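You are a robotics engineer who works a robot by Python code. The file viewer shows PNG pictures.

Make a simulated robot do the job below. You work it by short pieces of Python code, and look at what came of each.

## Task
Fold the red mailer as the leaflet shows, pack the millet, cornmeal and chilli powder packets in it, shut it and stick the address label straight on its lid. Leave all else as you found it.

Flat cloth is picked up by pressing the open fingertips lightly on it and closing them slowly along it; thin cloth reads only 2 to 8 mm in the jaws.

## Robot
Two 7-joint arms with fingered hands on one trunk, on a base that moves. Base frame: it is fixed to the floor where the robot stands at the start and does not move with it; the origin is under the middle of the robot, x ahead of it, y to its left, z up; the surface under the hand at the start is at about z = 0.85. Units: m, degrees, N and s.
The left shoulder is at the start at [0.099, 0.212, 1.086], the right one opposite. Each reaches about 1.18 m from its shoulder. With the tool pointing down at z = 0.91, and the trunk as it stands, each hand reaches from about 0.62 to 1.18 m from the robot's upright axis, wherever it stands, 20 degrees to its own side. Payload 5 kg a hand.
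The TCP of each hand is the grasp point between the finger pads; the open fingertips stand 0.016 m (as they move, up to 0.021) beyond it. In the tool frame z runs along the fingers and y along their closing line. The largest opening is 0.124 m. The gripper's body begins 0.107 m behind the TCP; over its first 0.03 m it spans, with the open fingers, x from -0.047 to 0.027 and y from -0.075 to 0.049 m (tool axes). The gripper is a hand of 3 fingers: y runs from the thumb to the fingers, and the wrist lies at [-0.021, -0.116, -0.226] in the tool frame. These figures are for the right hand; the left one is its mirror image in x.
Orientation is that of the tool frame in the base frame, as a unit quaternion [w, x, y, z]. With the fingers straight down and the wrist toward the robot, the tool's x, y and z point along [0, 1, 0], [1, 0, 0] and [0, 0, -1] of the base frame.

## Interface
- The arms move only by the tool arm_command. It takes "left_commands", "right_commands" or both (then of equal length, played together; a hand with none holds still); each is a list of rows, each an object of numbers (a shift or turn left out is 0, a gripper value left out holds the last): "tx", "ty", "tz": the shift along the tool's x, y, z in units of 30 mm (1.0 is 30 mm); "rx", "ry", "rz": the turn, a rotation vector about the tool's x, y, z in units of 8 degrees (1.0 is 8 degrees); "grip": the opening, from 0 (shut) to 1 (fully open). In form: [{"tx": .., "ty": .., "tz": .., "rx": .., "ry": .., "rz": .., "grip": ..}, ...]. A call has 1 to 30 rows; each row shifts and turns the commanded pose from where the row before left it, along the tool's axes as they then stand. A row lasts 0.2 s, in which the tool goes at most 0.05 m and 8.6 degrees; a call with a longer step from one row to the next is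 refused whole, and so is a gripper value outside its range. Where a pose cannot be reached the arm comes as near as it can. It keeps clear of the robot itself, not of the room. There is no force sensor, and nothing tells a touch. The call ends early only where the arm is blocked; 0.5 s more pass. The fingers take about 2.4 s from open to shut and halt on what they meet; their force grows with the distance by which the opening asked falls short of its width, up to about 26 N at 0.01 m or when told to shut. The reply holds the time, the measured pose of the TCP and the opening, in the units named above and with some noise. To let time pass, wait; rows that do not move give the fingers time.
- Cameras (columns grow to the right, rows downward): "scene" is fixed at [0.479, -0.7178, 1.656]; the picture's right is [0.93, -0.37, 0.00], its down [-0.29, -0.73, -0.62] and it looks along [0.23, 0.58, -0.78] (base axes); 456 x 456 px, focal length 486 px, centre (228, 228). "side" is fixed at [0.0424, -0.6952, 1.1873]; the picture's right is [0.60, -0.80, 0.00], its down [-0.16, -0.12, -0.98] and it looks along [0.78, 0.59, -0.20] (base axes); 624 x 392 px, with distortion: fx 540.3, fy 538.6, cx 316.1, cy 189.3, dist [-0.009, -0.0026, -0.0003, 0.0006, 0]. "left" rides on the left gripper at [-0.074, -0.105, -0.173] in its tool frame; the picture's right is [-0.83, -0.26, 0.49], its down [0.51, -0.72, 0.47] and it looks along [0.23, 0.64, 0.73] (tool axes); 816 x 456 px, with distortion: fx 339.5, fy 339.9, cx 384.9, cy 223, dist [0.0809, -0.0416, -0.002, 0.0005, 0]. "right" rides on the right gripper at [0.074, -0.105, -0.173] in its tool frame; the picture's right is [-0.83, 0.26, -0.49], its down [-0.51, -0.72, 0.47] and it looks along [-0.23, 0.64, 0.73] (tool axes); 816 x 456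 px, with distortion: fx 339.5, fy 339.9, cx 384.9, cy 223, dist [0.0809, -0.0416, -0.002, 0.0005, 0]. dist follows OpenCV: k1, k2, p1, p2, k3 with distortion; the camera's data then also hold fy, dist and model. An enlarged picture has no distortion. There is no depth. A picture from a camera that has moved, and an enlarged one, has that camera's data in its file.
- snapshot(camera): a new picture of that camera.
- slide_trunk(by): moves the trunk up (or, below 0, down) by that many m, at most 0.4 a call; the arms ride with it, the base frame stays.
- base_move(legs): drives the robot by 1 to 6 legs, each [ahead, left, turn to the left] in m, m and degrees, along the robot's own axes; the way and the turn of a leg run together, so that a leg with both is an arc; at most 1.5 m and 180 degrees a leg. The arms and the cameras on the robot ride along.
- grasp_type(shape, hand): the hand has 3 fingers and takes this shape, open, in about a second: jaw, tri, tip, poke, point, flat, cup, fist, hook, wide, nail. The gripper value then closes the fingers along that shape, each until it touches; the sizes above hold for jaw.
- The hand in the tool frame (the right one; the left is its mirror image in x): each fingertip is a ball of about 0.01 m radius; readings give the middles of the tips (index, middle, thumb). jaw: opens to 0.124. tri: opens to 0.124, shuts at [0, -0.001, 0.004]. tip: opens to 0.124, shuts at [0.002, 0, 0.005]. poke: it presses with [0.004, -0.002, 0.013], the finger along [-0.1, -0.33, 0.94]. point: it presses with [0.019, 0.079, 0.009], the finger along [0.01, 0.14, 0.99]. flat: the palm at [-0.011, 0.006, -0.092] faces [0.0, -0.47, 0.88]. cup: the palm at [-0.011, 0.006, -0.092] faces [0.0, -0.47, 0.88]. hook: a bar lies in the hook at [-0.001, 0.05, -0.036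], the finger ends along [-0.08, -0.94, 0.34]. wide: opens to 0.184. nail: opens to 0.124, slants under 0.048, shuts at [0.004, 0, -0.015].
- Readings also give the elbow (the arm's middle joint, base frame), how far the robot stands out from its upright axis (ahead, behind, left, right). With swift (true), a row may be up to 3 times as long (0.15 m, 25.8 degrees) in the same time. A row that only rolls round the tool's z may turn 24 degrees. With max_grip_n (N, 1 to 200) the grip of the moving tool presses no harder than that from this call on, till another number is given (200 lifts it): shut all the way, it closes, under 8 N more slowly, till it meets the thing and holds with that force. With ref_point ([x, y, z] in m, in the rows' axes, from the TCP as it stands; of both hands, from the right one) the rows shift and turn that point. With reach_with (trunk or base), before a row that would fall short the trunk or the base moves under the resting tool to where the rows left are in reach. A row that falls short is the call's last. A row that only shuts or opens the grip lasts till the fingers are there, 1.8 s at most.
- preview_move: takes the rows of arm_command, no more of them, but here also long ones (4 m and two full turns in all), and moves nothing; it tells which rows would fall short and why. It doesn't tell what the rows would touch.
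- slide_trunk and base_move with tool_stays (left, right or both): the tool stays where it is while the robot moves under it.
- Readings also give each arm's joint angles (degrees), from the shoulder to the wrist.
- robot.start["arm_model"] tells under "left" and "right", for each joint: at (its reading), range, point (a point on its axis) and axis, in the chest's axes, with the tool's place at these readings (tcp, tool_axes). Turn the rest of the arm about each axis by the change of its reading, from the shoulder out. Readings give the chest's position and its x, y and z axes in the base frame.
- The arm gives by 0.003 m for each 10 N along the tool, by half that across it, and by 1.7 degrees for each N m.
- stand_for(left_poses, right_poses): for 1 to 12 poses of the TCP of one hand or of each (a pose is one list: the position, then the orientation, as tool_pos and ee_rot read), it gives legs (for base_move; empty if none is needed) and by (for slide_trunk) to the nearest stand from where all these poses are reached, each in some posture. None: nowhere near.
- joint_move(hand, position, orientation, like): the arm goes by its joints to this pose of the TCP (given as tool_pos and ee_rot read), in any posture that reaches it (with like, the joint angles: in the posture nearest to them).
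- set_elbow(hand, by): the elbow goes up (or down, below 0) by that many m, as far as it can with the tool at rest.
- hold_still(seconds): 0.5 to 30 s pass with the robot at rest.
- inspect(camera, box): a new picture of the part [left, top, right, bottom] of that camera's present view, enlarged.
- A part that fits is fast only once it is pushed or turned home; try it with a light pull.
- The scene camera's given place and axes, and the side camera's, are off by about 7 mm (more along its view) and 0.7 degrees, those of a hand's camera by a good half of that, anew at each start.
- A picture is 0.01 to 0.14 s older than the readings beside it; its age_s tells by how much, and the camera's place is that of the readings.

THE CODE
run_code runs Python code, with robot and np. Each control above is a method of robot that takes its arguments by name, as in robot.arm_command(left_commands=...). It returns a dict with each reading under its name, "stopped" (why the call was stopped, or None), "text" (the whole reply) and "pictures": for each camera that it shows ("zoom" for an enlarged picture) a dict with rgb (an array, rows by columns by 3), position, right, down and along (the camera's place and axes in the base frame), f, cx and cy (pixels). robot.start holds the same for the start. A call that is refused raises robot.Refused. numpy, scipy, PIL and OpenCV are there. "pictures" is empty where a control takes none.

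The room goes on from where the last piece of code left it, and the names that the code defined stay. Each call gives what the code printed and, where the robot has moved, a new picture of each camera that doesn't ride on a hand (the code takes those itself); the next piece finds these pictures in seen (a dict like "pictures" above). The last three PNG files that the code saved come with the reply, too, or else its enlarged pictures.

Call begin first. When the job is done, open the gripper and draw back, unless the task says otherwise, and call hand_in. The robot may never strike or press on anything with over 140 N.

Request:
begin()

```text
The code runs in /workdir/runs/start0.
time: 0.0
left_tool_pos: [0.7047, 0.1263, 1.0758]
left_ee_rot: [0.001, 0.708, 0.707, 0.0]
left_opening: 0.1234
left_shape: jaw
left_fingertips: [[-0.0095, 0.0713, 0.0035], [0.0159, 0.071, 0.006], [0.0004, -0.0719, 0.0018]]
left_joint angles: [112.5, 36.3, -43.0, 117.8, 58.0, -115.2, 57.4]
left_elbow: [0.4956, 0.4725, 1.0174]
right_tool_pos: [0.656, -0.4494, 1.1104]
right_ee_rot: [0.0, 0.707, 0.707, -0.001]
right_opening: 0.1236
right_shape: jaw
right_fingertips: [[0.0089, 0.0712, 0.0047], [-0.0167, 0.0713, 0.0058], [0.0009, -0.0716, 0.0023]]
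right_joint angles: [33.9, 111.5, 19.6, 112.8, -82.1, 64.1, -148.2]
right_elbow: [0.1395, -0.6492, 1.2713]
trunk travel left (down, up): [-0.275, 0.288]
robot x, y, heading: [0.0013, -0.0003, 0.0]
stands out: [0.799, 0.297, 0.568, 0.745]
chest position: [0.0831, 0.002, 1.0991]
chest axes: [[0.8074, 0.0, -0.59], [0.0, 1.0, 0.0], [0.59, 0.0, 0.8074]]
at 0 s; pictures: scene, side
```

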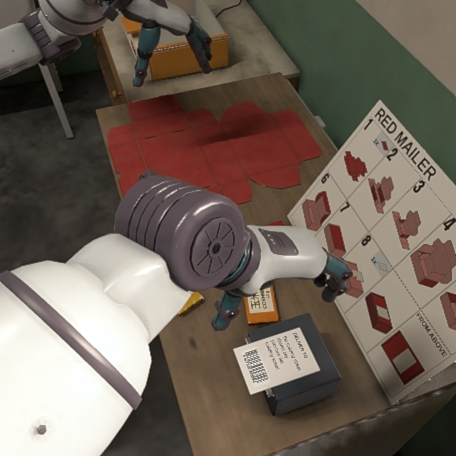

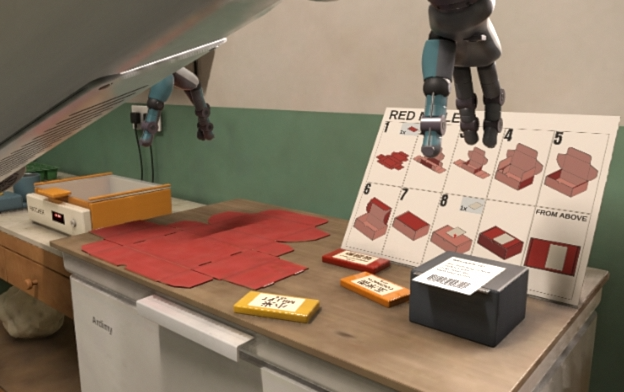

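```python
from PIL import Image
import json
def save(p,name):
    Image.fromarray(np.asarray(p['rgb']).astype(np.uint8)).save(name)
print(robot.start.keys())
print(robot.start['arm_model'])
r=robot.inspect(camera='side',box=[335,95,624,310])
print(r['text'])
save(r['pictures']['zoom'],'a.png')
r=robot.snapshot(camera='right'); save(r['pictures']['right'],'b.png'); print(r['text'])
r=robot.snapshot(camera='left'); save(r['pictures']['left'],'c.png')
print({k:v for k,v in r['pictures']['left'].items() if k!='rgb'})
```

```text
dict_keys(['stopped', 'text', 'time', 'left_tool_pos', 'left_ee_rot', 'left_opening', 'left_shape', 'left_fingertips', 'left_joint angles', 'left_elbow', 'right_tool_pos', 'right_ee_rot', 'right_opening', 'right_shape', 'right_fingertips', 'right_joint angles', 'right_elbow', 'trunk travel left (down, up)', 'robot x, y, heading', 'stands out', 'chest position', 'chest axes', 'pictures', 'arm_model'])
{'left': {'at': [112.54, 36.28, -43.01, 117.83, 57.96, -115.17, 57.41], 'range': [[-66.0, 170.0], [-23.0, 147.0], [-147.0, 147.0], [2.0, 144.0], [-164.0, 164.0], [-115.0, 115.0], [-172.0, 172.0]], 'point': [[0.02, 0.1279, 0.0], [0.02, 0.2117, 0.0], [0.1269, 0.2966, 0.0443], [0.3795, 0.4751, 0.1776], [0.3672, 0.3769, 0.2847], [0.2874, 0.1479, 0.4618], [0.34, 0.1479, 0.4459]], 'axis': [[0.0, -1.0, 0.0], [-0.3833, 0.0, 0.9236], [-0.7446, -0.5917, -0.309], [0.6611, -0.5894, -0.4642], [0.2657, 0.7626, -0.5898], [-0.244, -0.5386, -0.8064], [-0.9571, -0.0001, 0.2897]], 'slides': [False, False, False, False, False, False, False], 'tcp': [0.5139, 0.1265, 0.3481], 'tool_axes': [[-0.0001, 1.0, 0.0], [0.8074, 0.0001, 0.5901], [0.5901, 0.0, -0.8074]]}, 'right': {'at': [33.86, 111.47, 19.61, 112.8, -82.11, 64.06, -148.21], 'range': [[-66.0, 170.0], [-23.0, 147.0], [-147.0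, 147.0], [2.0, 144.0], [-164.0, 164.0], [-115.0, 115.0], [-172.0, 172.0]], 'point': [[0.02, -0.128, 0.0], [0.02, -0.2117, 0.0], [-0.0093, -0.3453, 0.0436], [-0.0557, -0.6525, 0.1735], [0.0364, -0.6147, 0.28], [0.2285, -0.4724, 0.4618], [0.2812, -0.4724, 0.4458]], 'axis': [[0.0, -1.0, 0.0], [-0.8304, 0.0, -0.5572], [-0.2039, -0.9306, 0.3039], [-0.7671, 0.3447, 0.541], [0.6397, 0.4738, 0.6052], [-0.1526, 0.85, -0.5042], [0.9572, 0.0002, -0.2893]], 'slides': [False, False, False, False, False, False, False], 'tcp': [0.4551, -0.451, 0.3481], 'tool_axes': [[-0.0002, 1.0, 0.0001], [0.8071, 0.0001, 0.5904], [0.5904, 0.0002, -0.8071]]}}
1.80 times; it has an f, cx and cy of its own
taken
{'position': array([0.5973, 0.052 , 1.2486]), 'right': array([-0.2606, -0.8307, -0.4918]), 'down': array([-0.7225,  0.5057, -0.4714]), 'along': array([ 0.6403,  0.2325, -0.732 ]), 'f': 339.5, 'cx': 384.9, 'cy': 223.0, 'fy': 339.9, 'dist': array([ 0.0809, -0.0416, -0.002 ,  0.0005,  0.    ]), 'model': 'radial', 'age_s': 0.051}
at 0 s; pictures: a.png, b.png, c.png
```

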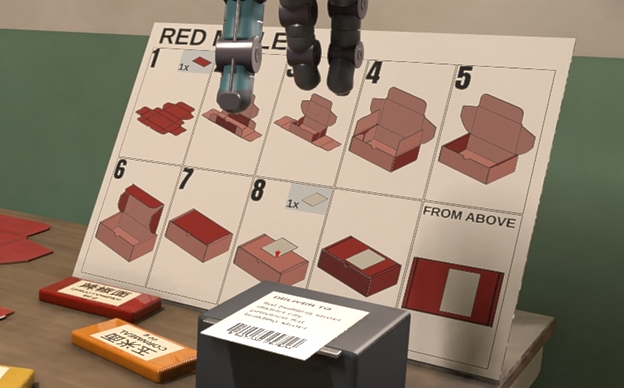

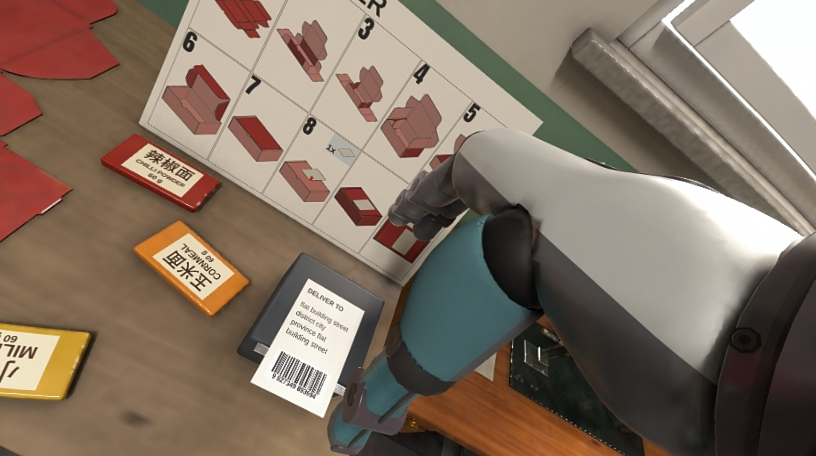

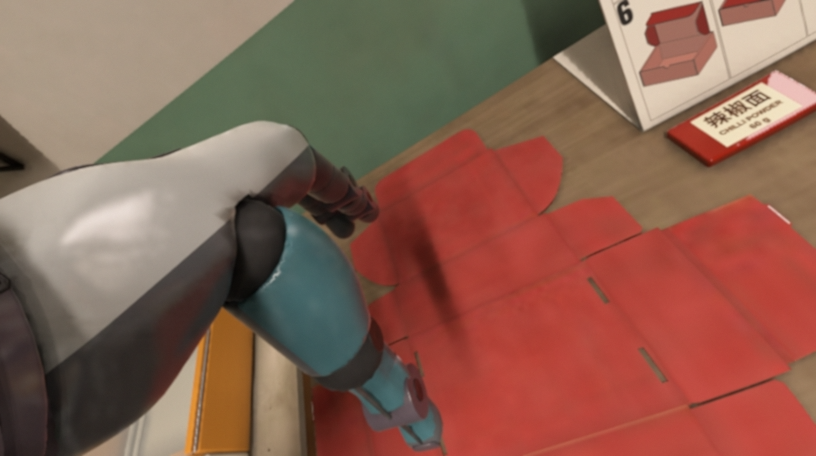

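```python
r=robot.inspect(camera='right',box=[200,0,400,130]); save(r['pictures']['zoom'],'a.png')
r=robot.inspect(camera='right',box=[310,50,500,180]); save(r['pictures']['zoom'],'b.png')
r=robot.inspect(camera='right',box=[140,20,340,190]); save(r['pictures']['zoom'],'c.png')
```

```text
at 0 s; pictures: a.png, b.png, c.png
```

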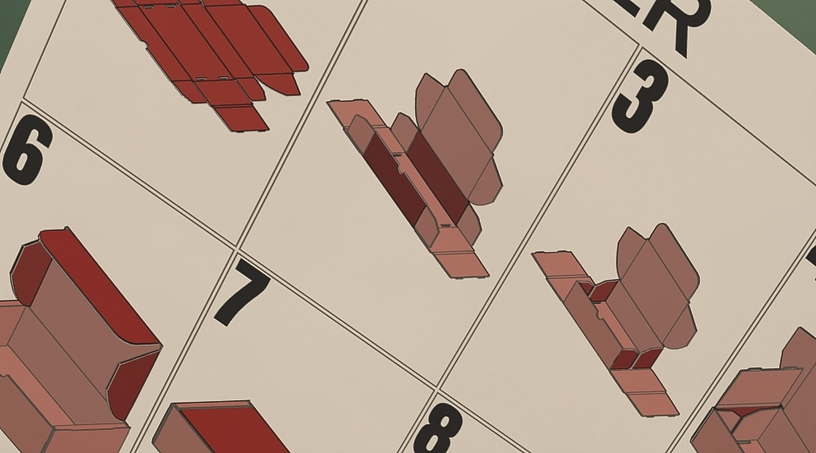

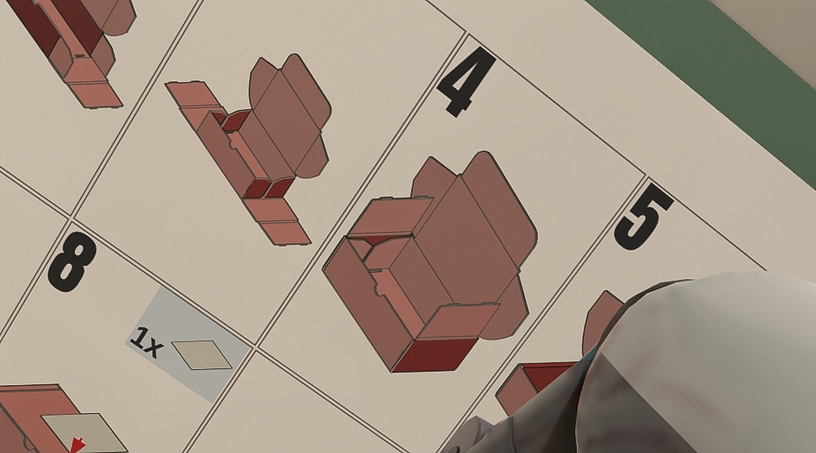

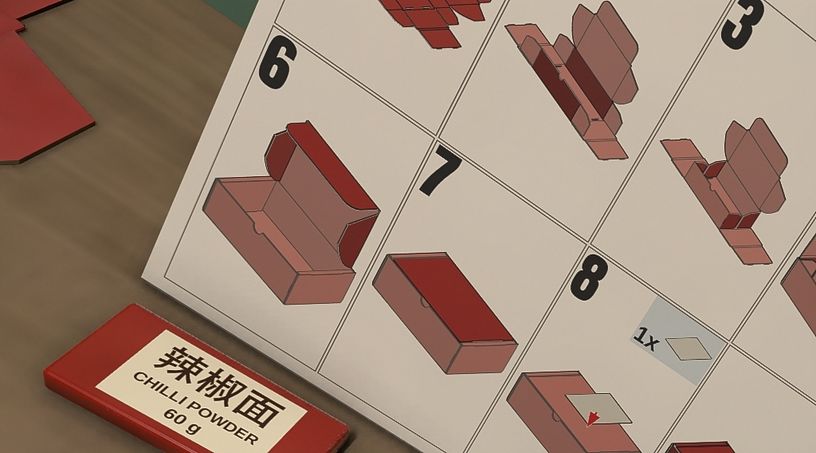

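```python
import cv2
from scipy.spatial.transform import Rotation as Rot, Slerp
np.set_printoptions(precision=4,suppress=True,linewidth=160)
ST={'r':robot.start}
def q2R(q): return Rot.from_quat([q[1],q[2],q[3],q[0]]).as_matrix()
def R2q(R):
    q=Rot.from_matrix(R).as_quat(); return [float(q[3]),float(q[0]),float(q[1]),float(q[2])]
def upd(r):
    if 'left_tool_pos' in r: ST['r']=r
    if r.get('stopped'): print('STOPPED:',r['stopped'])
    return r
def pose(h):
    r=ST['r']; return np.array(r[h+'_tool_pos'],float), q2R(r[h+'_ee_rot'])
def show(h=None):
    r=ST['r']
    for hh in ([h] if h else ['left','right']):
        p,R=pose(hh)
        print(hh,'p',p,'y',R[:,1].round(2),'z',R[:,2].round(2),'open',r[hh+'_opening'],r[hh+'_shape'],'J',r[hh+'_joint angles'],'elb',r[hh+'_elbow'])
    print('t',r['time'],'base',r['robot x, y, heading'],'trunk',r['trunk travel left (down, up)'])
def Kof(p):
    return np.array([[p['f'],0,p['cx']],[0,p.get('fy',p['f']),p['cy']],[0,0,1.]]), np.array(p['dist'],float) if p.get('dist') is not None else np.zeros(5)
def Rc(p):
    M=np.array([p['right'],p['down'],p['along']],float)
    U,S,Vt=np.linalg.svd(M); return U@Vt
def proj(p,X):
    X=np.atleast_2d(np.array(X,float)); K,d=Kof(p)
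    Xc=(X-np.array(p['position']))@Rc(p).T
    uv,_=cv2.projectPoints(Xc,np.zeros(3),np.zeros(3),K,d); return uv.reshape(-1,2)
def ray(p,uv):
    uv=np.atleast_2d(np.array(uv,float)); K,d=Kof(p)
    n=cv2.undistortPoints(uv.reshape(-1,1,2),K,d).reshape(-1,2)
    v=np.c_[n,np.ones(len(n))]@Rc(p); return v/np.linalg.norm(v,axis=1,keepdims=True)
def onz(p,uv,z=0.85):
    v=ray(p,uv); o=np.array(p['position']); return o+v*((z-o[2])/v[:,2])[:,None]
def tri(obs):
    A=np.zeros((3,3));b=np.zeros(3)
    for p,uv in obs:
        v=ray(p,uv)[0];o=np.array(p['position']);M=np.eye(3)-np.outer(v,v);A+=M;b+=M@o
    X=np.linalg.solve(A,b)
    return X,[float(np.linalg.norm(np.cross(X-np.array(p['position']),ray(p,uv)[0]))) for p,uv in obs]
def snap(c,name=None):
    r=robot.snapshot(camera=c); p=r['pictures'][c]
    if name: save(p,name)
    return p
def zoom(c,box,name=None):
    r=robot.inspect(camera=c,box=[int(b) for b in box]); p=r['pictures']['zoom']
    if name: save(p,name)
    return p
def ortho(p,x0,x1,y0,y1,z=0.85,res=0.001):
    # image: up=+x, left=+y
    xs=np.arange(x1,x0,-res); ys=np.arange(y1,y0,-res)
    X,Y=np.meshgrid(xs,ys,indexing='ij'); P=np.stack([X,Y,np.full_like(X,z)],-1).reshape(-1,3)
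    uv=proj(p,P).reshape(len(xs),len(ys),2).astype(np.float32)
    Xc=(P-np.array(p['position']))@Rc(p).T
    bad=((Xc[:,2]<0.01)|(np.hypot(Xc[:,0],Xc[:,1])>1.6*Xc[:,2])).reshape(len(xs),len(ys))
    uv[bad]=-10
    return cv2.remap(np.asarray(p['rgb']).astype(np.uint8),uv[...,0],uv[...,1],cv2.INTER_CUBIC)
def grid(im,x1,y1,res,step=0.05):
    im=im.copy();H,W=im.shape[:2]
    for x in np.arange(np.floor(x1/step)*step,x1-H*res,-step):
        v=int(round((x1-x)/res)); cv2.line(im,(0,v),(12,v),(0,255,255),1); cv2.putText(im,'%.2f'%x,(14,v+4),0,0.4,(0,255,255),1)
        for y in np.arange(np.floor(y1/step)*step,y1-W*res,-step):
            u=int(round((y1-y)/res)); cv2.drawMarker(im,(u,v),(0,255,255),cv2.MARKER_CROSS,5,1)
    for y in np.arange(np.floor(y1/step)*step,y1-W*res,-step):
        u=int(round((y1-y)/res)); cv2.putText(im,'%.2f'%y,(u-14,12),0,0.4,(0,255,255),1)
    return im
def sv(im,name): Image.fromarray(im).save(name)
pl=snap('left');pr=snap('right');ps=snap('scene');pd=snap('side')
sv(grid(ortho(ps,0.45,1.15,-0.6,0.5),1.15,0.5,0.001),'a.png')
sv(grid(ortho(pl,0.45,1.15,-0.6,0.5),1.15,0.5,0.001),'b.png')
zoom('side',[420,190,600,310],'c.png')
```

```text
at 0 s; pictures: a.png, b.png, c.png
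```

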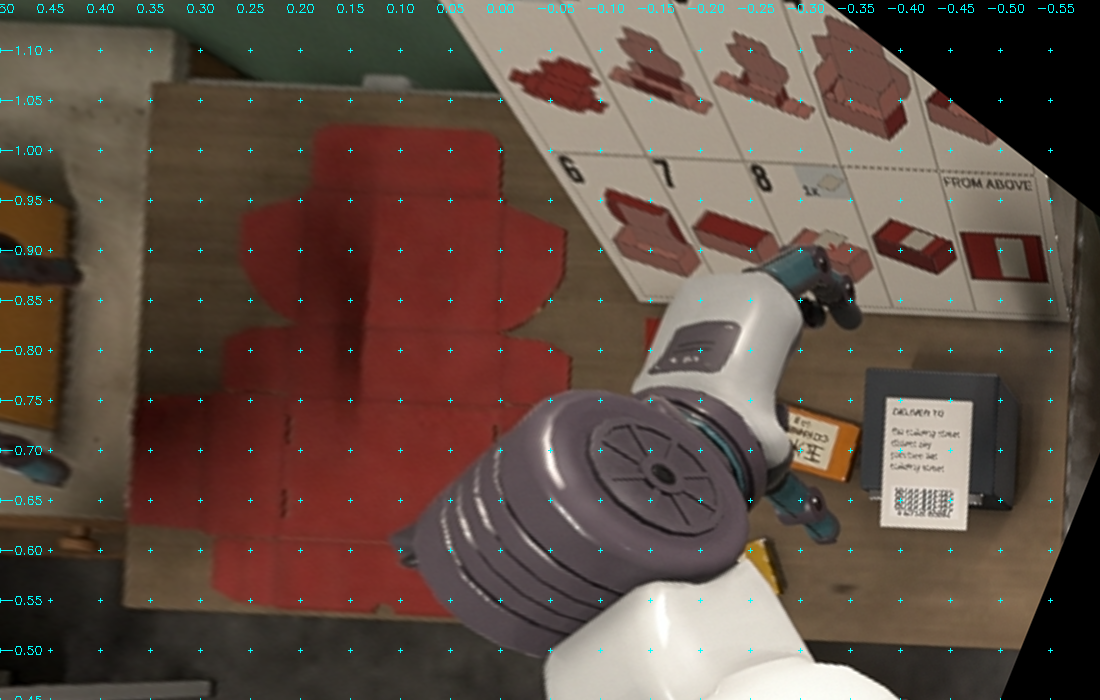

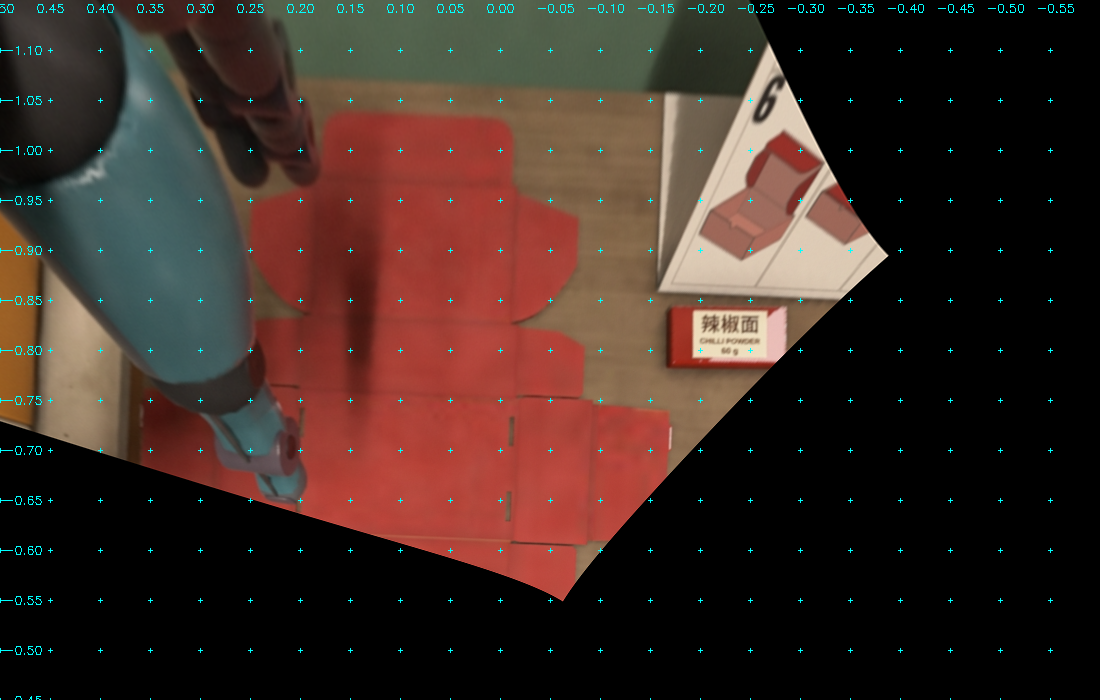

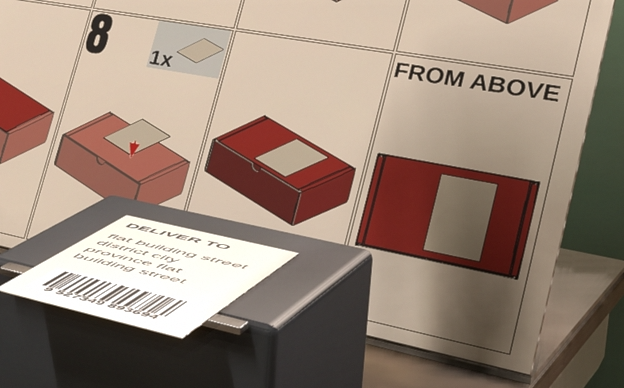

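```python
zoom('side',[60,180,220,300],'a.png')
zoom('side',[190,190,350,310],'b.png')
zoom('side',[0,150,380,392],'c.png')
```

```text
at 0 s; pictures: a.png, b.png, c.png
```

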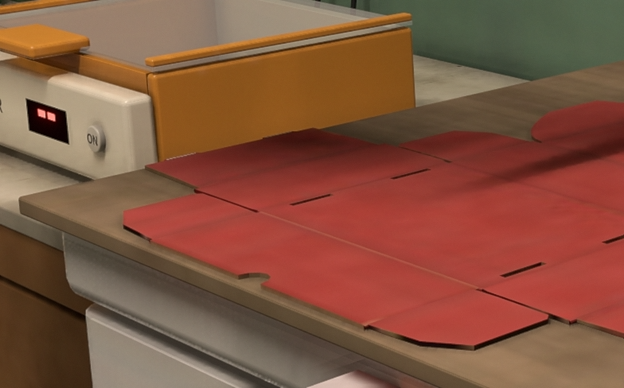

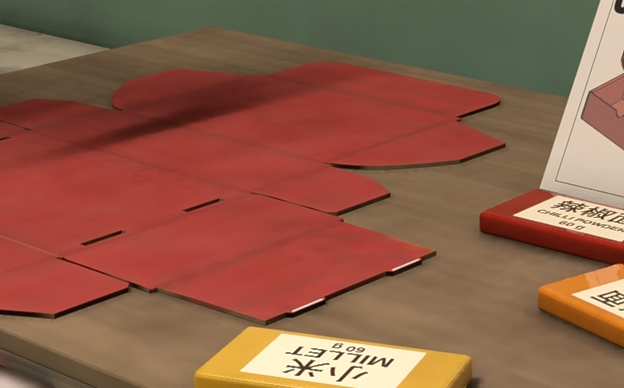

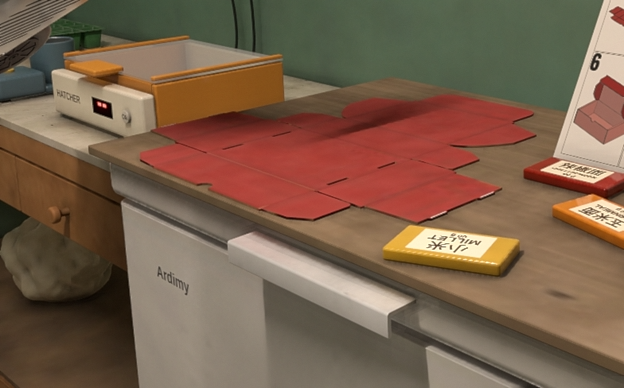

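```python
ims=[]
for sh in ['nail','tip','poke','point','hook','flat']:
    r=upd(robot.grasp_type(shape=sh,hand='right'))
    print(sh,r['right_fingertips'],r['right_opening'],r['time'])
    z=zoom('side',[370,0,570,180]); ims.append(np.asarray(z['rgb']))
print([i.shape for i in ims])
sv(np.vstack([np.hstack(ims[:3]),np.hstack(ims[3:])]).astype(np.uint8),'a.png')
print(r['text'])
```

```text
nail [[0.0013, 0.0671, 0.0037], [-0.0133, -0.0037, -0.0511], [0.0009, -0.0716, 0.0023]] 0.1189 0.9
tip [[0.0013, 0.0671, 0.0037], [-0.0126, -0.004, -0.0578], [0.0009, -0.0716, 0.0023]] 0.1188 1.8
poke [[0.0047, 0.0068, 0.0066], [-0.0129, -0.0036, -0.053], [0.0173, -0.0011, -0.0436]] 0.0001 3.4
point [[0.0196, 0.0824, -0.0019], [-0.0147, -0.0098, -0.0633], [0.0236, 0.0402, -0.0322]] 0.0001 5.0
hook [[0.0124, 0.0425, -0.0207], [-0.0154, 0.0483, -0.0118], [0.0609, 0.0612, -0.0526]] 0.0401 6.6
flat [[0.0158, 0.116, -0.0275], [-0.0147, 0.1254, -0.0184], [0.0509, 0.0687, -0.0568]] 0.1191 7.5
[(388, 624, 3), (388, 624, 3), (388, 624, 3), (388, 624, 3), (388, 624, 3), (388, 624, 3)]
time: 7.5
left_tool_pos: [0.7047, 0.1263, 1.0758]
left_ee_rot: [0.001, 0.708, 0.707, 0.0]
left_opening: 0.1234
left_shape: jaw
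left_fingertips: [[-0.0095, 0.0713, 0.0035], [0.0159, 0.071, 0.006], [0.0004, -0.0719, 0.0018]]
left_joint angles: [112.5, 36.3, -43.0, 117.8, 58.0, -115.2, 57.4]
left_elbow: [0.4956, 0.4725, 1.0174]
right_tool_pos: [0.656, -0.4494, 1.1105]
right_ee_rot: [0.0, 0.707, 0.707, -0.001]
right_opening: 0.1191
right_shape: flat
right_fingertips: [[0.0158, 0.116, -0.0275], [-0.0147, 0.1254, -0.0184], [0.0509, 0.0687, -0.0568]]
right_joint angles: [33.9, 111.5, 19.6, 112.8, -82.1, 64.1, -148.2]
right_elbow: [0.1395, -0.6492, 1.2713]
trunk travel left (down, up): [-0.275, 0.288]
robot x, y, heading: [0.0013, -0.0003, 0.0]
stands out: [0.799, 0.297, 0.568, 0.745]
chest position: [0.0831, 0.002, 1.0991]
chest axes: [[0.8074, 0.0, -0.59], [0.0, 1.0, 0.0], [0.59, 0.0, 0.8074]]
at 8 s; pictures: scene, side, a.png
```

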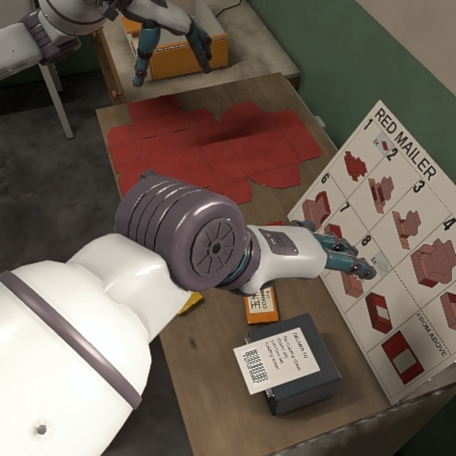

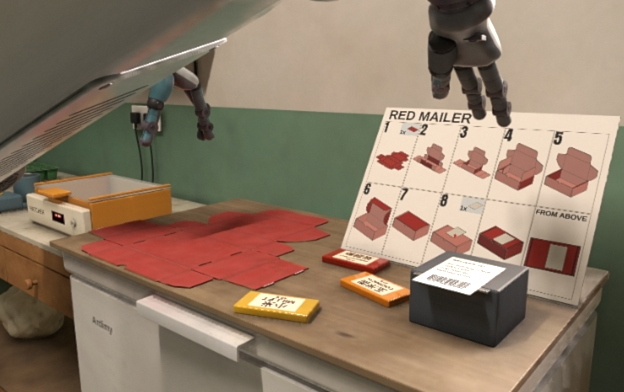

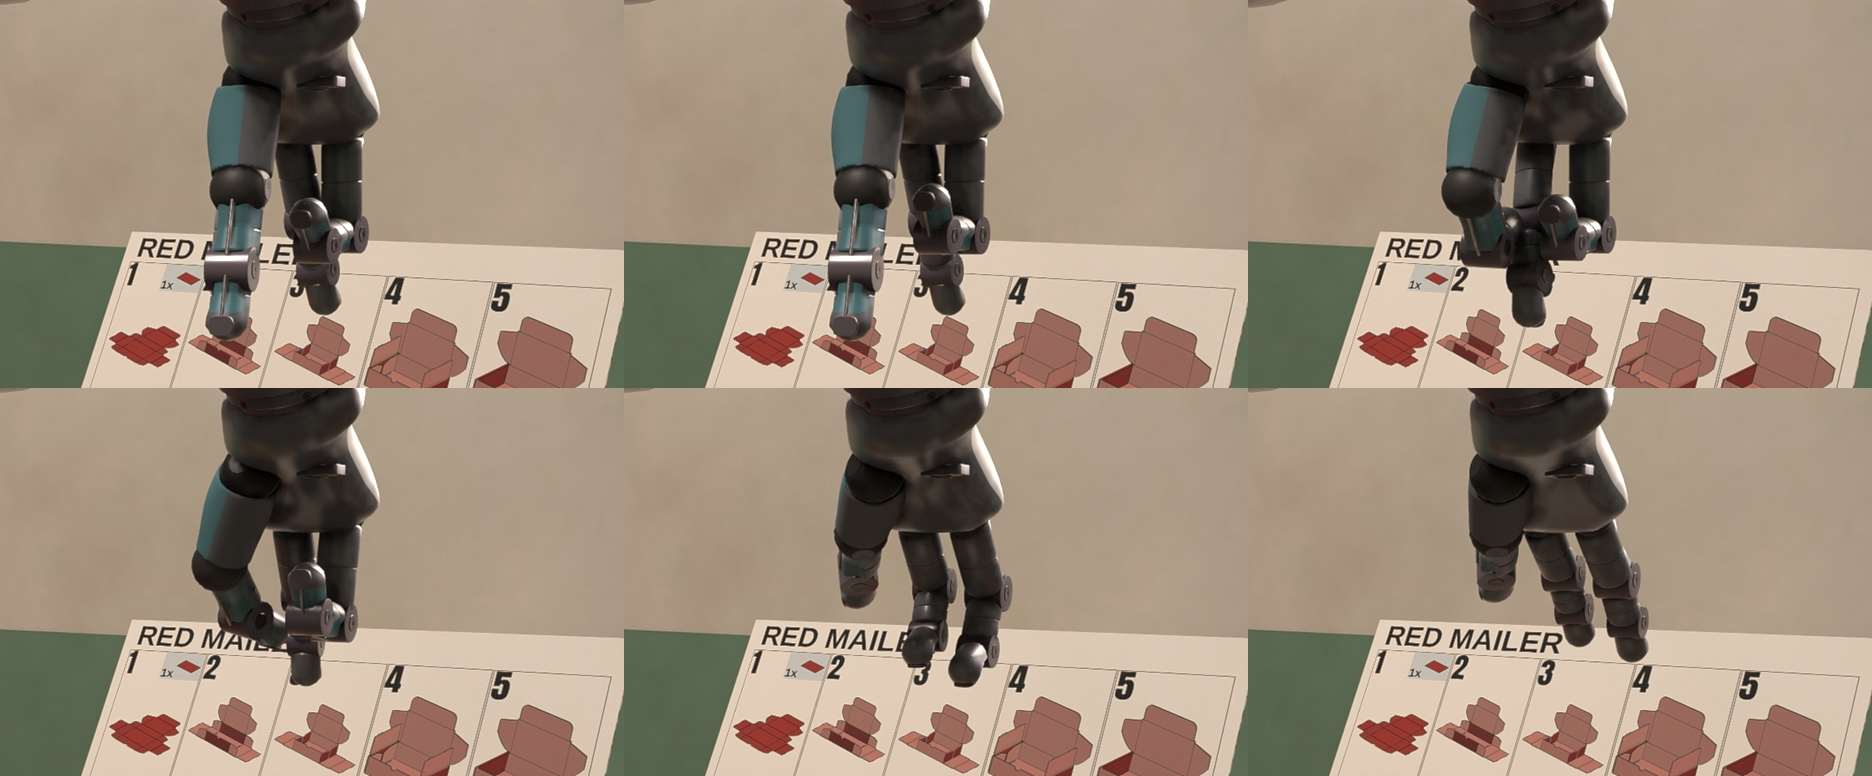

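```python
H2=['left','right']
CMD={}
GR={'left':1.0,'right':1.0}
def sync(h=None):
    for hh in ([h] if h else H2): CMD[hh]=pose(hh)
sync()
def Rz(a): return Rot.from_euler('z',a,degrees=True).as_matrix()
def Ry(a): return Rot.from_euler('y',a,degrees=True).as_matrix()
def Rx(a): return Rot.from_euler('x',a,degrees=True).as_matrix()
R0=np.array([[0,1,0],[1,0,0],[0,0,-1.]]).T
def ori(yaw=0,pitch=0,roll=0):
    # yaw: azimuth of tool y; pitch>0: fingers tip forward (toward tool y side / away from wrist); roll about horizontal y dir (>0: tips to the left)
    return Rz(yaw)@Rx(roll)@Ry(-pitch)@R0
def mkrows(start,poses):
    p,R=start; rows=[]
    for w in poses:
        p2,R2=np.array(w[0],float),w[1]
        t=R.T@(p2-p)/0.03; rv=Rot.from_matrix(R.T@R2).as_rotvec(degrees=True)/8
        row=dict(tx=float(t[0]),ty=float(t[1]),tz=float(t[2]),rx=float(rv[0]),ry=float(rv[1]),rz=float(rv[2]))
        if len(w)>2 and w[2] is not None: row['grip']=float(np.clip(w[2],0,1))
        rows.append(row); p,R=p2,R2
    return rows
def interp(a,b,n):
    s=Slerp([0,1],Rot.from_matrix([a[1],b[1]]))
    return [(np.array(a[0])+(np.array(b[0])-np.array(a[0]))*(i/n),s(i/n).as_matrix()) for i in range(1,n+1)]
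def nsteps(a,b,v,w):
    d=np.linalg.norm(np.array(b[0])-np.array(a[0])); an=np.degrees(Rot.from_matrix(a[1].T@b[1]).magnitude())
    return max(1,int(np.ceil(max(d/v,an/w)-1e-6)))
def play(tr,**kw):
    # tr: dict hand-> list of (p,R[,grip])
    n=max(len(v) for v in tr.values())
    tr={h:list(v)+[v[-1][:2]]*(n-len(v)) for h,v in tr.items()}
    for i in range(0,n,30):
        a={h+'_commands':mkrows(CMD[h],v[i:i+30]) for h,v in tr.items()}
        r=upd(robot.arm_command(**a,**kw))
        for h,v in tr.items():
            CMD[h]=(np.array(v[i:i+30][-1][0],float),v[i:i+30][-1][1])
        if r.get('stopped'):
            print(r['text'][:600]); 
            for h in tr: sync(h)
            return False
    for h in tr:
        p,R=pose(h); e=p-CMD[h][0]; an=np.degrees(Rot.from_matrix(R.T@CMD[h][1]).magnitude())
        if np.linalg.norm(e)>0.0025 or an>1.5: print('  dev',h,(e*1000).round(1),'mm',round(an,1),'deg')
    return True
def path(h,wps,v=0.03,w=7,start=None):
    cur=start or CMD[h]; out=[]
    for q in wps:
        b=(np.array(q[0],float) if q[0] is not None else cur[0], q[1] if q[1] is not None else cur[1])
        seg=interp(cur,b,nsteps(cur,b,v,w))
        if len(q)>2 and q[2] is not None: seg=[s+(q[2],) for s in seg]
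        out+=seg; cur=b
    return out
def go(h,p=None,R=None,g=None,v=0.03,w=7,**kw):
    return play({h:path(h,[(p,R,g)],v,w)},**kw)
def rel(h,d,**kw): return go(h,CMD[h][0]+np.array(d,float),**kw)
def grip(h,g,**kw):
    r=upd(robot.arm_command(**{h+'_commands':[{'grip':float(g)}]},**kw)); return r
def shape(h,s):
    r=upd(robot.grasp_type(shape=s,hand=h)); return r
def tips(h):
    p,R=pose(h); return p+np.array(ST['r'][h+'_fingertips'])@R.T
def prev(h,wps,start=None):
    r=robot.preview_move(**{h+'_commands':mkrows(CMD[h],wps)}); return r['text']
AM=robot.start['arm_model']
def fk(h,q):
    m=AM[h]; T=np.eye(4); pts=[];axs=[]
    for i in range(7):
        a=np.array(m['axis'][i]);a=a/np.linalg.norm(a);c=np.array(m['point'][i])
        pts.append(T[:3,:3]@c+T[:3,3]);axs.append(T[:3,:3]@a)
        Ri=Rot.from_rotvec(a*np.radians(q[i]-m['at'][i])).as_matrix();Ti=np.eye(4);Ti[:3,:3]=Ri;Ti[:3,3]=c-Ri@c
        T=T@Ti
    return T[:3,:3]@np.array(m['tcp'])+T[:3,3],T[:3,:3]@np.array(m['tool_axes']).T,np.array(pts),np.array(axs)
def chest():
    r=ST['r']; return np.array(r['chest position']),np.array(r['chest axes']).T
for h in H2:
    p,R,pts,axs=fk(h,ST['r'][h+'_joint angles']); c,C=chest(); print(c+C@p,(C@R).round(2),(c+pts@C.T))
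shape('right','nail')
r=upd(robot.base_move(legs=[[-0.15,0.05,0]])); sync(); show()
```

```text
[0.7034 0.1289 1.0765] [[-0.  1. -0.]
 [ 1.  0.  0.]
 [ 0. -0. -1.]] [[0.0992 0.1299 1.0873]
 [0.0992 0.2137 1.0873]
 [0.2116 0.2986 1.0599]
 [0.4942 0.4772 1.0183]
 [0.5476 0.3791 1.112 ]
 [0.588  0.1502 1.3021]
 [0.621  0.1502 1.2582]]
[ 0.6558 -0.4491  1.112 ] [[ 0.  1.  0.]
 [ 1. -0. -0.]
 [-0.  0. -1.]] [[ 0.0992 -0.126   1.0873]
 [ 0.0992 -0.2097  1.0873]
 [ 0.1013 -0.3433  1.1399]
 [ 0.1404 -0.6504  1.2723]
 [ 0.2776 -0.6126  1.304 ]
 [ 0.5399 -0.4703  1.3375]
 [ 0.573  -0.4703  1.2935]]
left p [0.5523 0.1767 1.0755] y [ 1. -0.  0.] z [ 0. -0. -1.] open 0.1236 jaw J [112.5, 36.3, -43.0, 117.8, 57.9, -115.2, 57.4] elb [0.3435, 0.5228, 1.0174]
right p [ 0.5029 -0.4022  1.1101] y [ 1. -0. -0.] z [-0. -0. -1.] open 0.1167 nail J [33.9, 111.5, 19.6, 112.8, -82.1, 64.1, -148.2] elb [-0.0101, -0.601, 1.2698]
t 10.5 base [-0.1533, 0.054, -0.3] trunk [-0.275, 0.289]
at 11 s; pictures: scene, side
```

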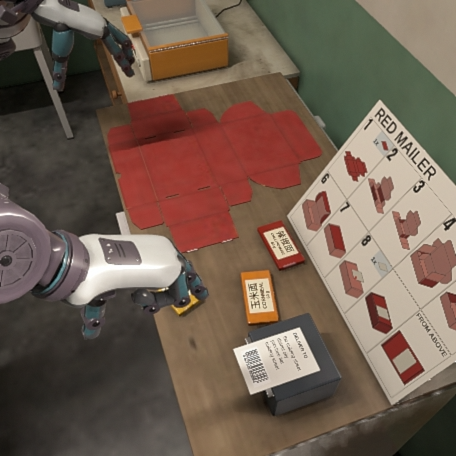

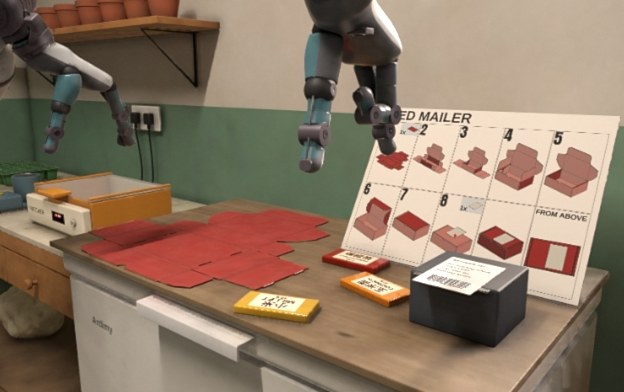

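```python
print(prev('left',[(np.array([0.58,0.02,1.08]),ori(-37))]))
go('left',[0.58,0.02,1.08],ori(-37)); show('left')
PROF={}
def prof(name,h='left'):
    p,R=pose(h); c=proj(pd,p+R@np.array([0,0,-0.07]))[0]
    z=zoom('side',[c[0]-120,c[1]-75,c[0]+120,c[1]+75])
    ys=np.arange(-0.14,0.14,0.0005); zs=np.arange(-0.2,0.04,0.0005)
    Y,Z=np.meshgrid(ys,zs); P=p+np.stack([0*Y,Y,Z],-1).reshape(-1,3)@R.T
    uv=proj(z,P).reshape(len(zs),len(ys),2).astype(np.float32)
    im=cv2.remap(np.asarray(z['rgb']).astype(np.uint8),uv[...,0],uv[...,1],cv2.INTER_CUBIC)
    im=np.clip(255*(im/255.)**0.7,0,255).astype(np.uint8)
    PROF[name]=(im.copy(),ST['r'][h+'_fingertips'])
    for y in np.arange(-0.12,0.13,0.02):
        for zz in np.arange(-0.18,0.03,0.02):
            cv2.drawMarker(im,(int(round((y+0.14)/0.0005)),int(round((zz+0.2)/0.0005))),(0,255,255) if abs(y)+abs(zz)>1e-6 else (255,0,0),cv2.MARKER_CROSS,5,1)
    for t in ST['r'][h+'_fingertips']:
        cv2.circle(im,(int(round((t[1]+0.14)/0.0005)),int(round((t[2]+0.2)/0.0005))),20,(255,255,0),1)
    cv2.putText(im,name,(5,20),0,0.7,(255,0,0),2)
    print(name,ST['r'][h+'_fingertips'],ST['r'][h+'_opening'])
    return im
ims=[]
for sh,g in [('jaw',1),('jaw',0.4),('jaw',0),('nail',0.4),('nail',0.2),('nail',0)]:
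    if ST['r']['left_shape']!=sh: shape('left',sh)
    grip('left',g); ims.append(prof('%s %.1f'%(sh,g)))
sv(np.vstack([np.hstack(ims[:3]),np.hstack(ims[3:])]),'a.png')
```

```text
every row is in reach
left fingertips at the last pose, as now bent (base frame): [[0.63, -0.031, 1.076], [0.645, -0.011, 1.075], [0.521, 0.062, 1.078]]
left p [0.5784 0.0194 1.0804] y [ 0.8 -0.6  0. ] z [ 0.  0. -1.] open 0.1236 jaw J [120.3, 27.4, -54.2, 105.5, 70.6, -93.4, 33.3] elb [0.3865, 0.4549, 1.0589]
t 14.8 base [-0.1534, 0.054, -0.3] trunk [-0.275, 0.289]
jaw 1.0 [[-0.0095, 0.0713, 0.0035], [0.0159, 0.071, 0.006], [0.0004, -0.0719, 0.0018]] 0.1236
jaw 0.4 [[-0.0079, 0.0346, 0.0048], [0.015, 0.0345, 0.0052], [0.0, -0.035, 0.0038]] 0.0499
jaw 0.0 [[-0.0083, 0.0068, 0.0066], [0.0153, 0.0059, 0.0049], [0.0001, -0.01, 0.0037]] 0.0001
nail 0.4 [[-0.0028, 0.0348, -0.0137], [0.0138, -0.0045, -0.0567], [-0.0016, -0.0352, -0.0147]] 0.0504
nail 0.2 [[-0.0054, 0.0213, -0.0151], [0.0122, -0.0041, -0.0572], [-0.0038, -0.0235, -0.0178]] 0.0252
nail 0.0 [[-0.0069, 0.0065, -0.0136], [0.0122, -0.0041, -0.0572], [-0.0036, -0.0099, -0.0158]] 0.0
at 31 s; pictures: scene, side, a.png
```

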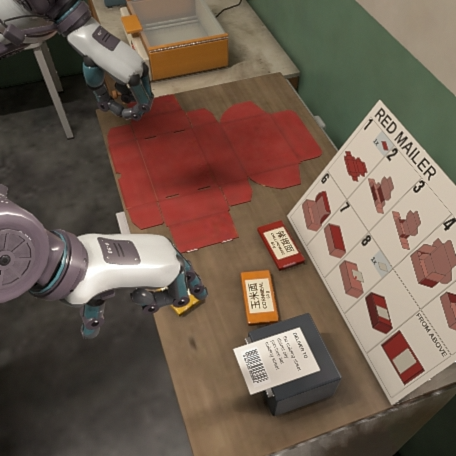

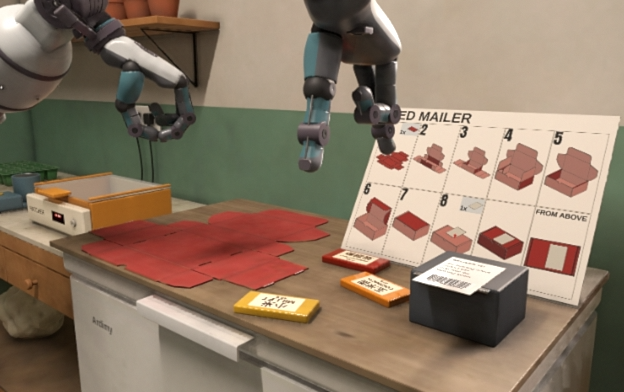

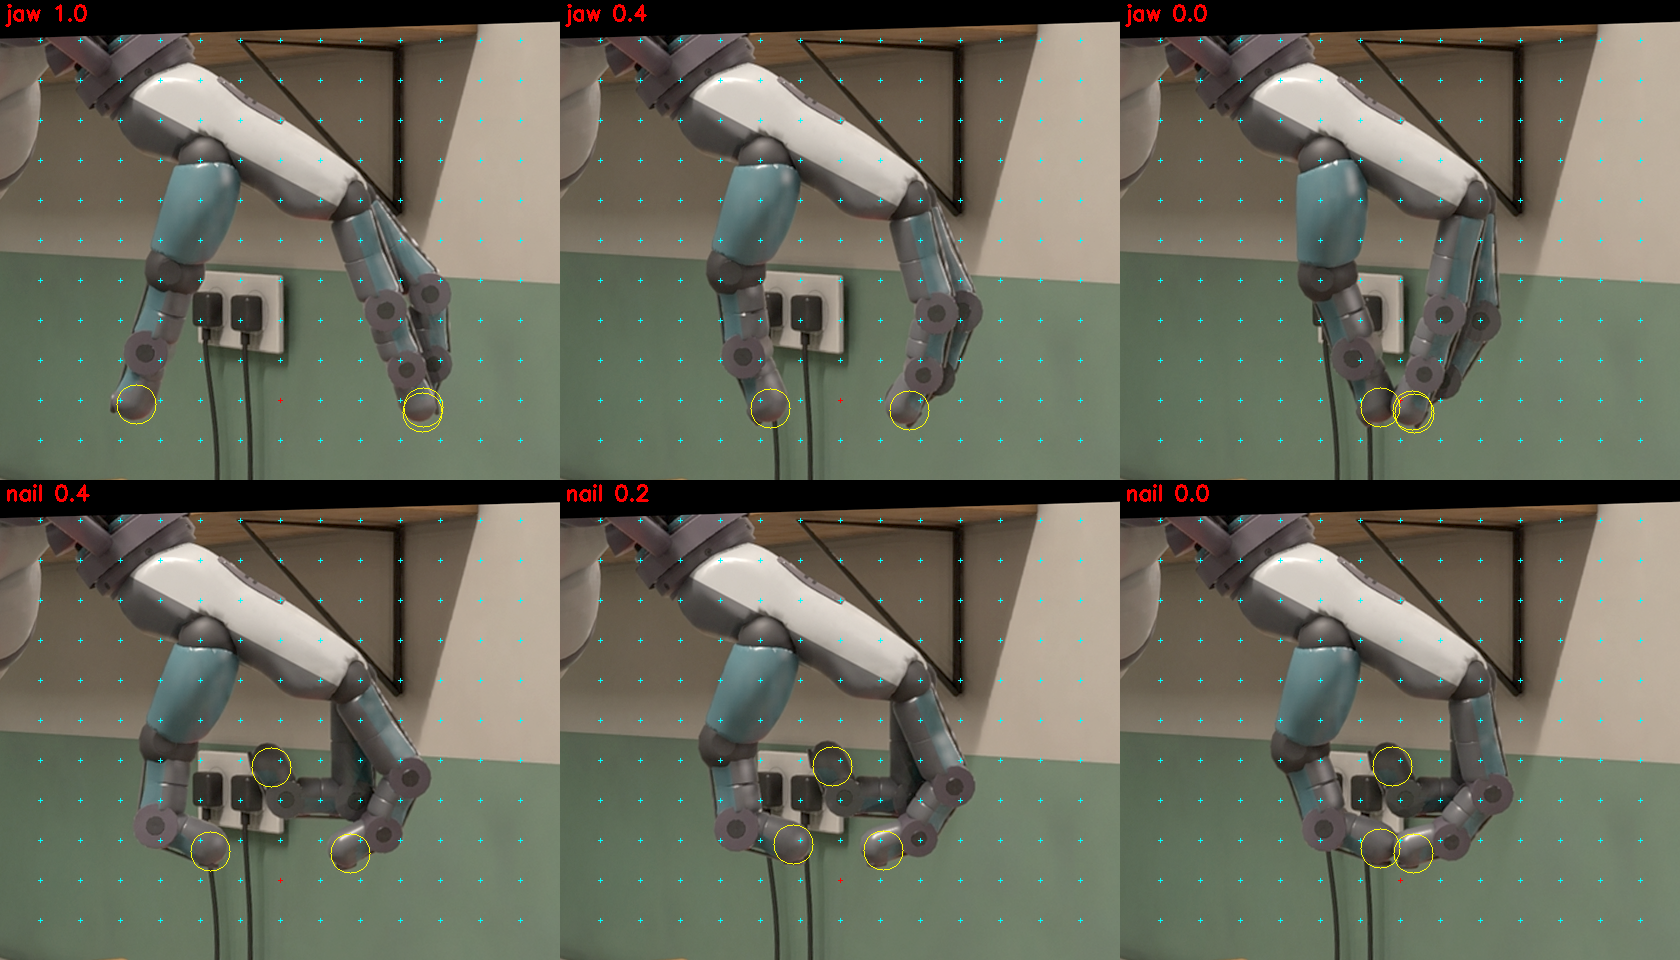

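```python
grip('left',0.4)
p,R=pose('left'); c=proj(pd,p+R@np.array([0,0,-0.02]))[0]
zoom('side',[c[0]-45,c[1]-28,c[0]+45,c[1]+28],'b.png')
ims=[]
for sh,g in [('tip',1),('tip',0.3),('tip',0),('poke',None),('point',None),('hook',1),('flat',None),('wide',1),('fist',None)]:
    if ST['r']['left_shape']!=sh: shape('left',sh)
    if g is not None: grip('left',g)
    ims.append(prof('%s %s'%(sh,g)))
sv(np.vstack([np.hstack(ims[:3]),np.hstack(ims[3:6]),np.hstack(ims[6:])]),'a.png')
```

```text
tip 1 [[-0.0001, 0.0683, 0.0031], [0.0122, -0.0041, -0.0572], [0.0003, -0.0723, 0.0016]] 0.1167
tip 0.3 [[-0.0013, 0.0271, 0.0051], [0.0122, -0.0041, -0.0572], [0.0, -0.0276, 0.0042]] 0.0354
tip 0 [[-0.004, 0.005, 0.0053], [0.0132, -0.0053, -0.0602], [0.0012, -0.0078, 0.003]] 0.0
poke None [[-0.0032, 0.0111, 0.0072], [0.0125, -0.0033, -0.0542], [-0.0516, 0.0455, -0.0371]] 0.0
point None [[-0.0194, 0.0784, 0.0003], [0.0142, -0.0088, -0.0673], [-0.0248, 0.0403, -0.0326]] 0.0
hook 1 [[-0.0118, 0.0415, -0.0203], [0.0137, 0.047, -0.0116], [-0.0612, 0.0601, -0.0515]] 0.04
flat None [[-0.0161, 0.1152, -0.0288], [0.0143, 0.1247, -0.0182], [-0.0545, 0.0684, -0.0584]] 0.1192
wide 1 [[-0.0092, 0.1017, -0.0189], [0.0151, 0.1017, -0.0186], [-0.0015, -0.1028, -0.0195]] 0.1829
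fist None [[-0.0093, -0.0055, -0.068], [0.0142, -0.0094, -0.0666], [-0.0276, 0.024, -0.0246]] 0.0
at 56 s; pictures: scene, side, b.png, a.png
```

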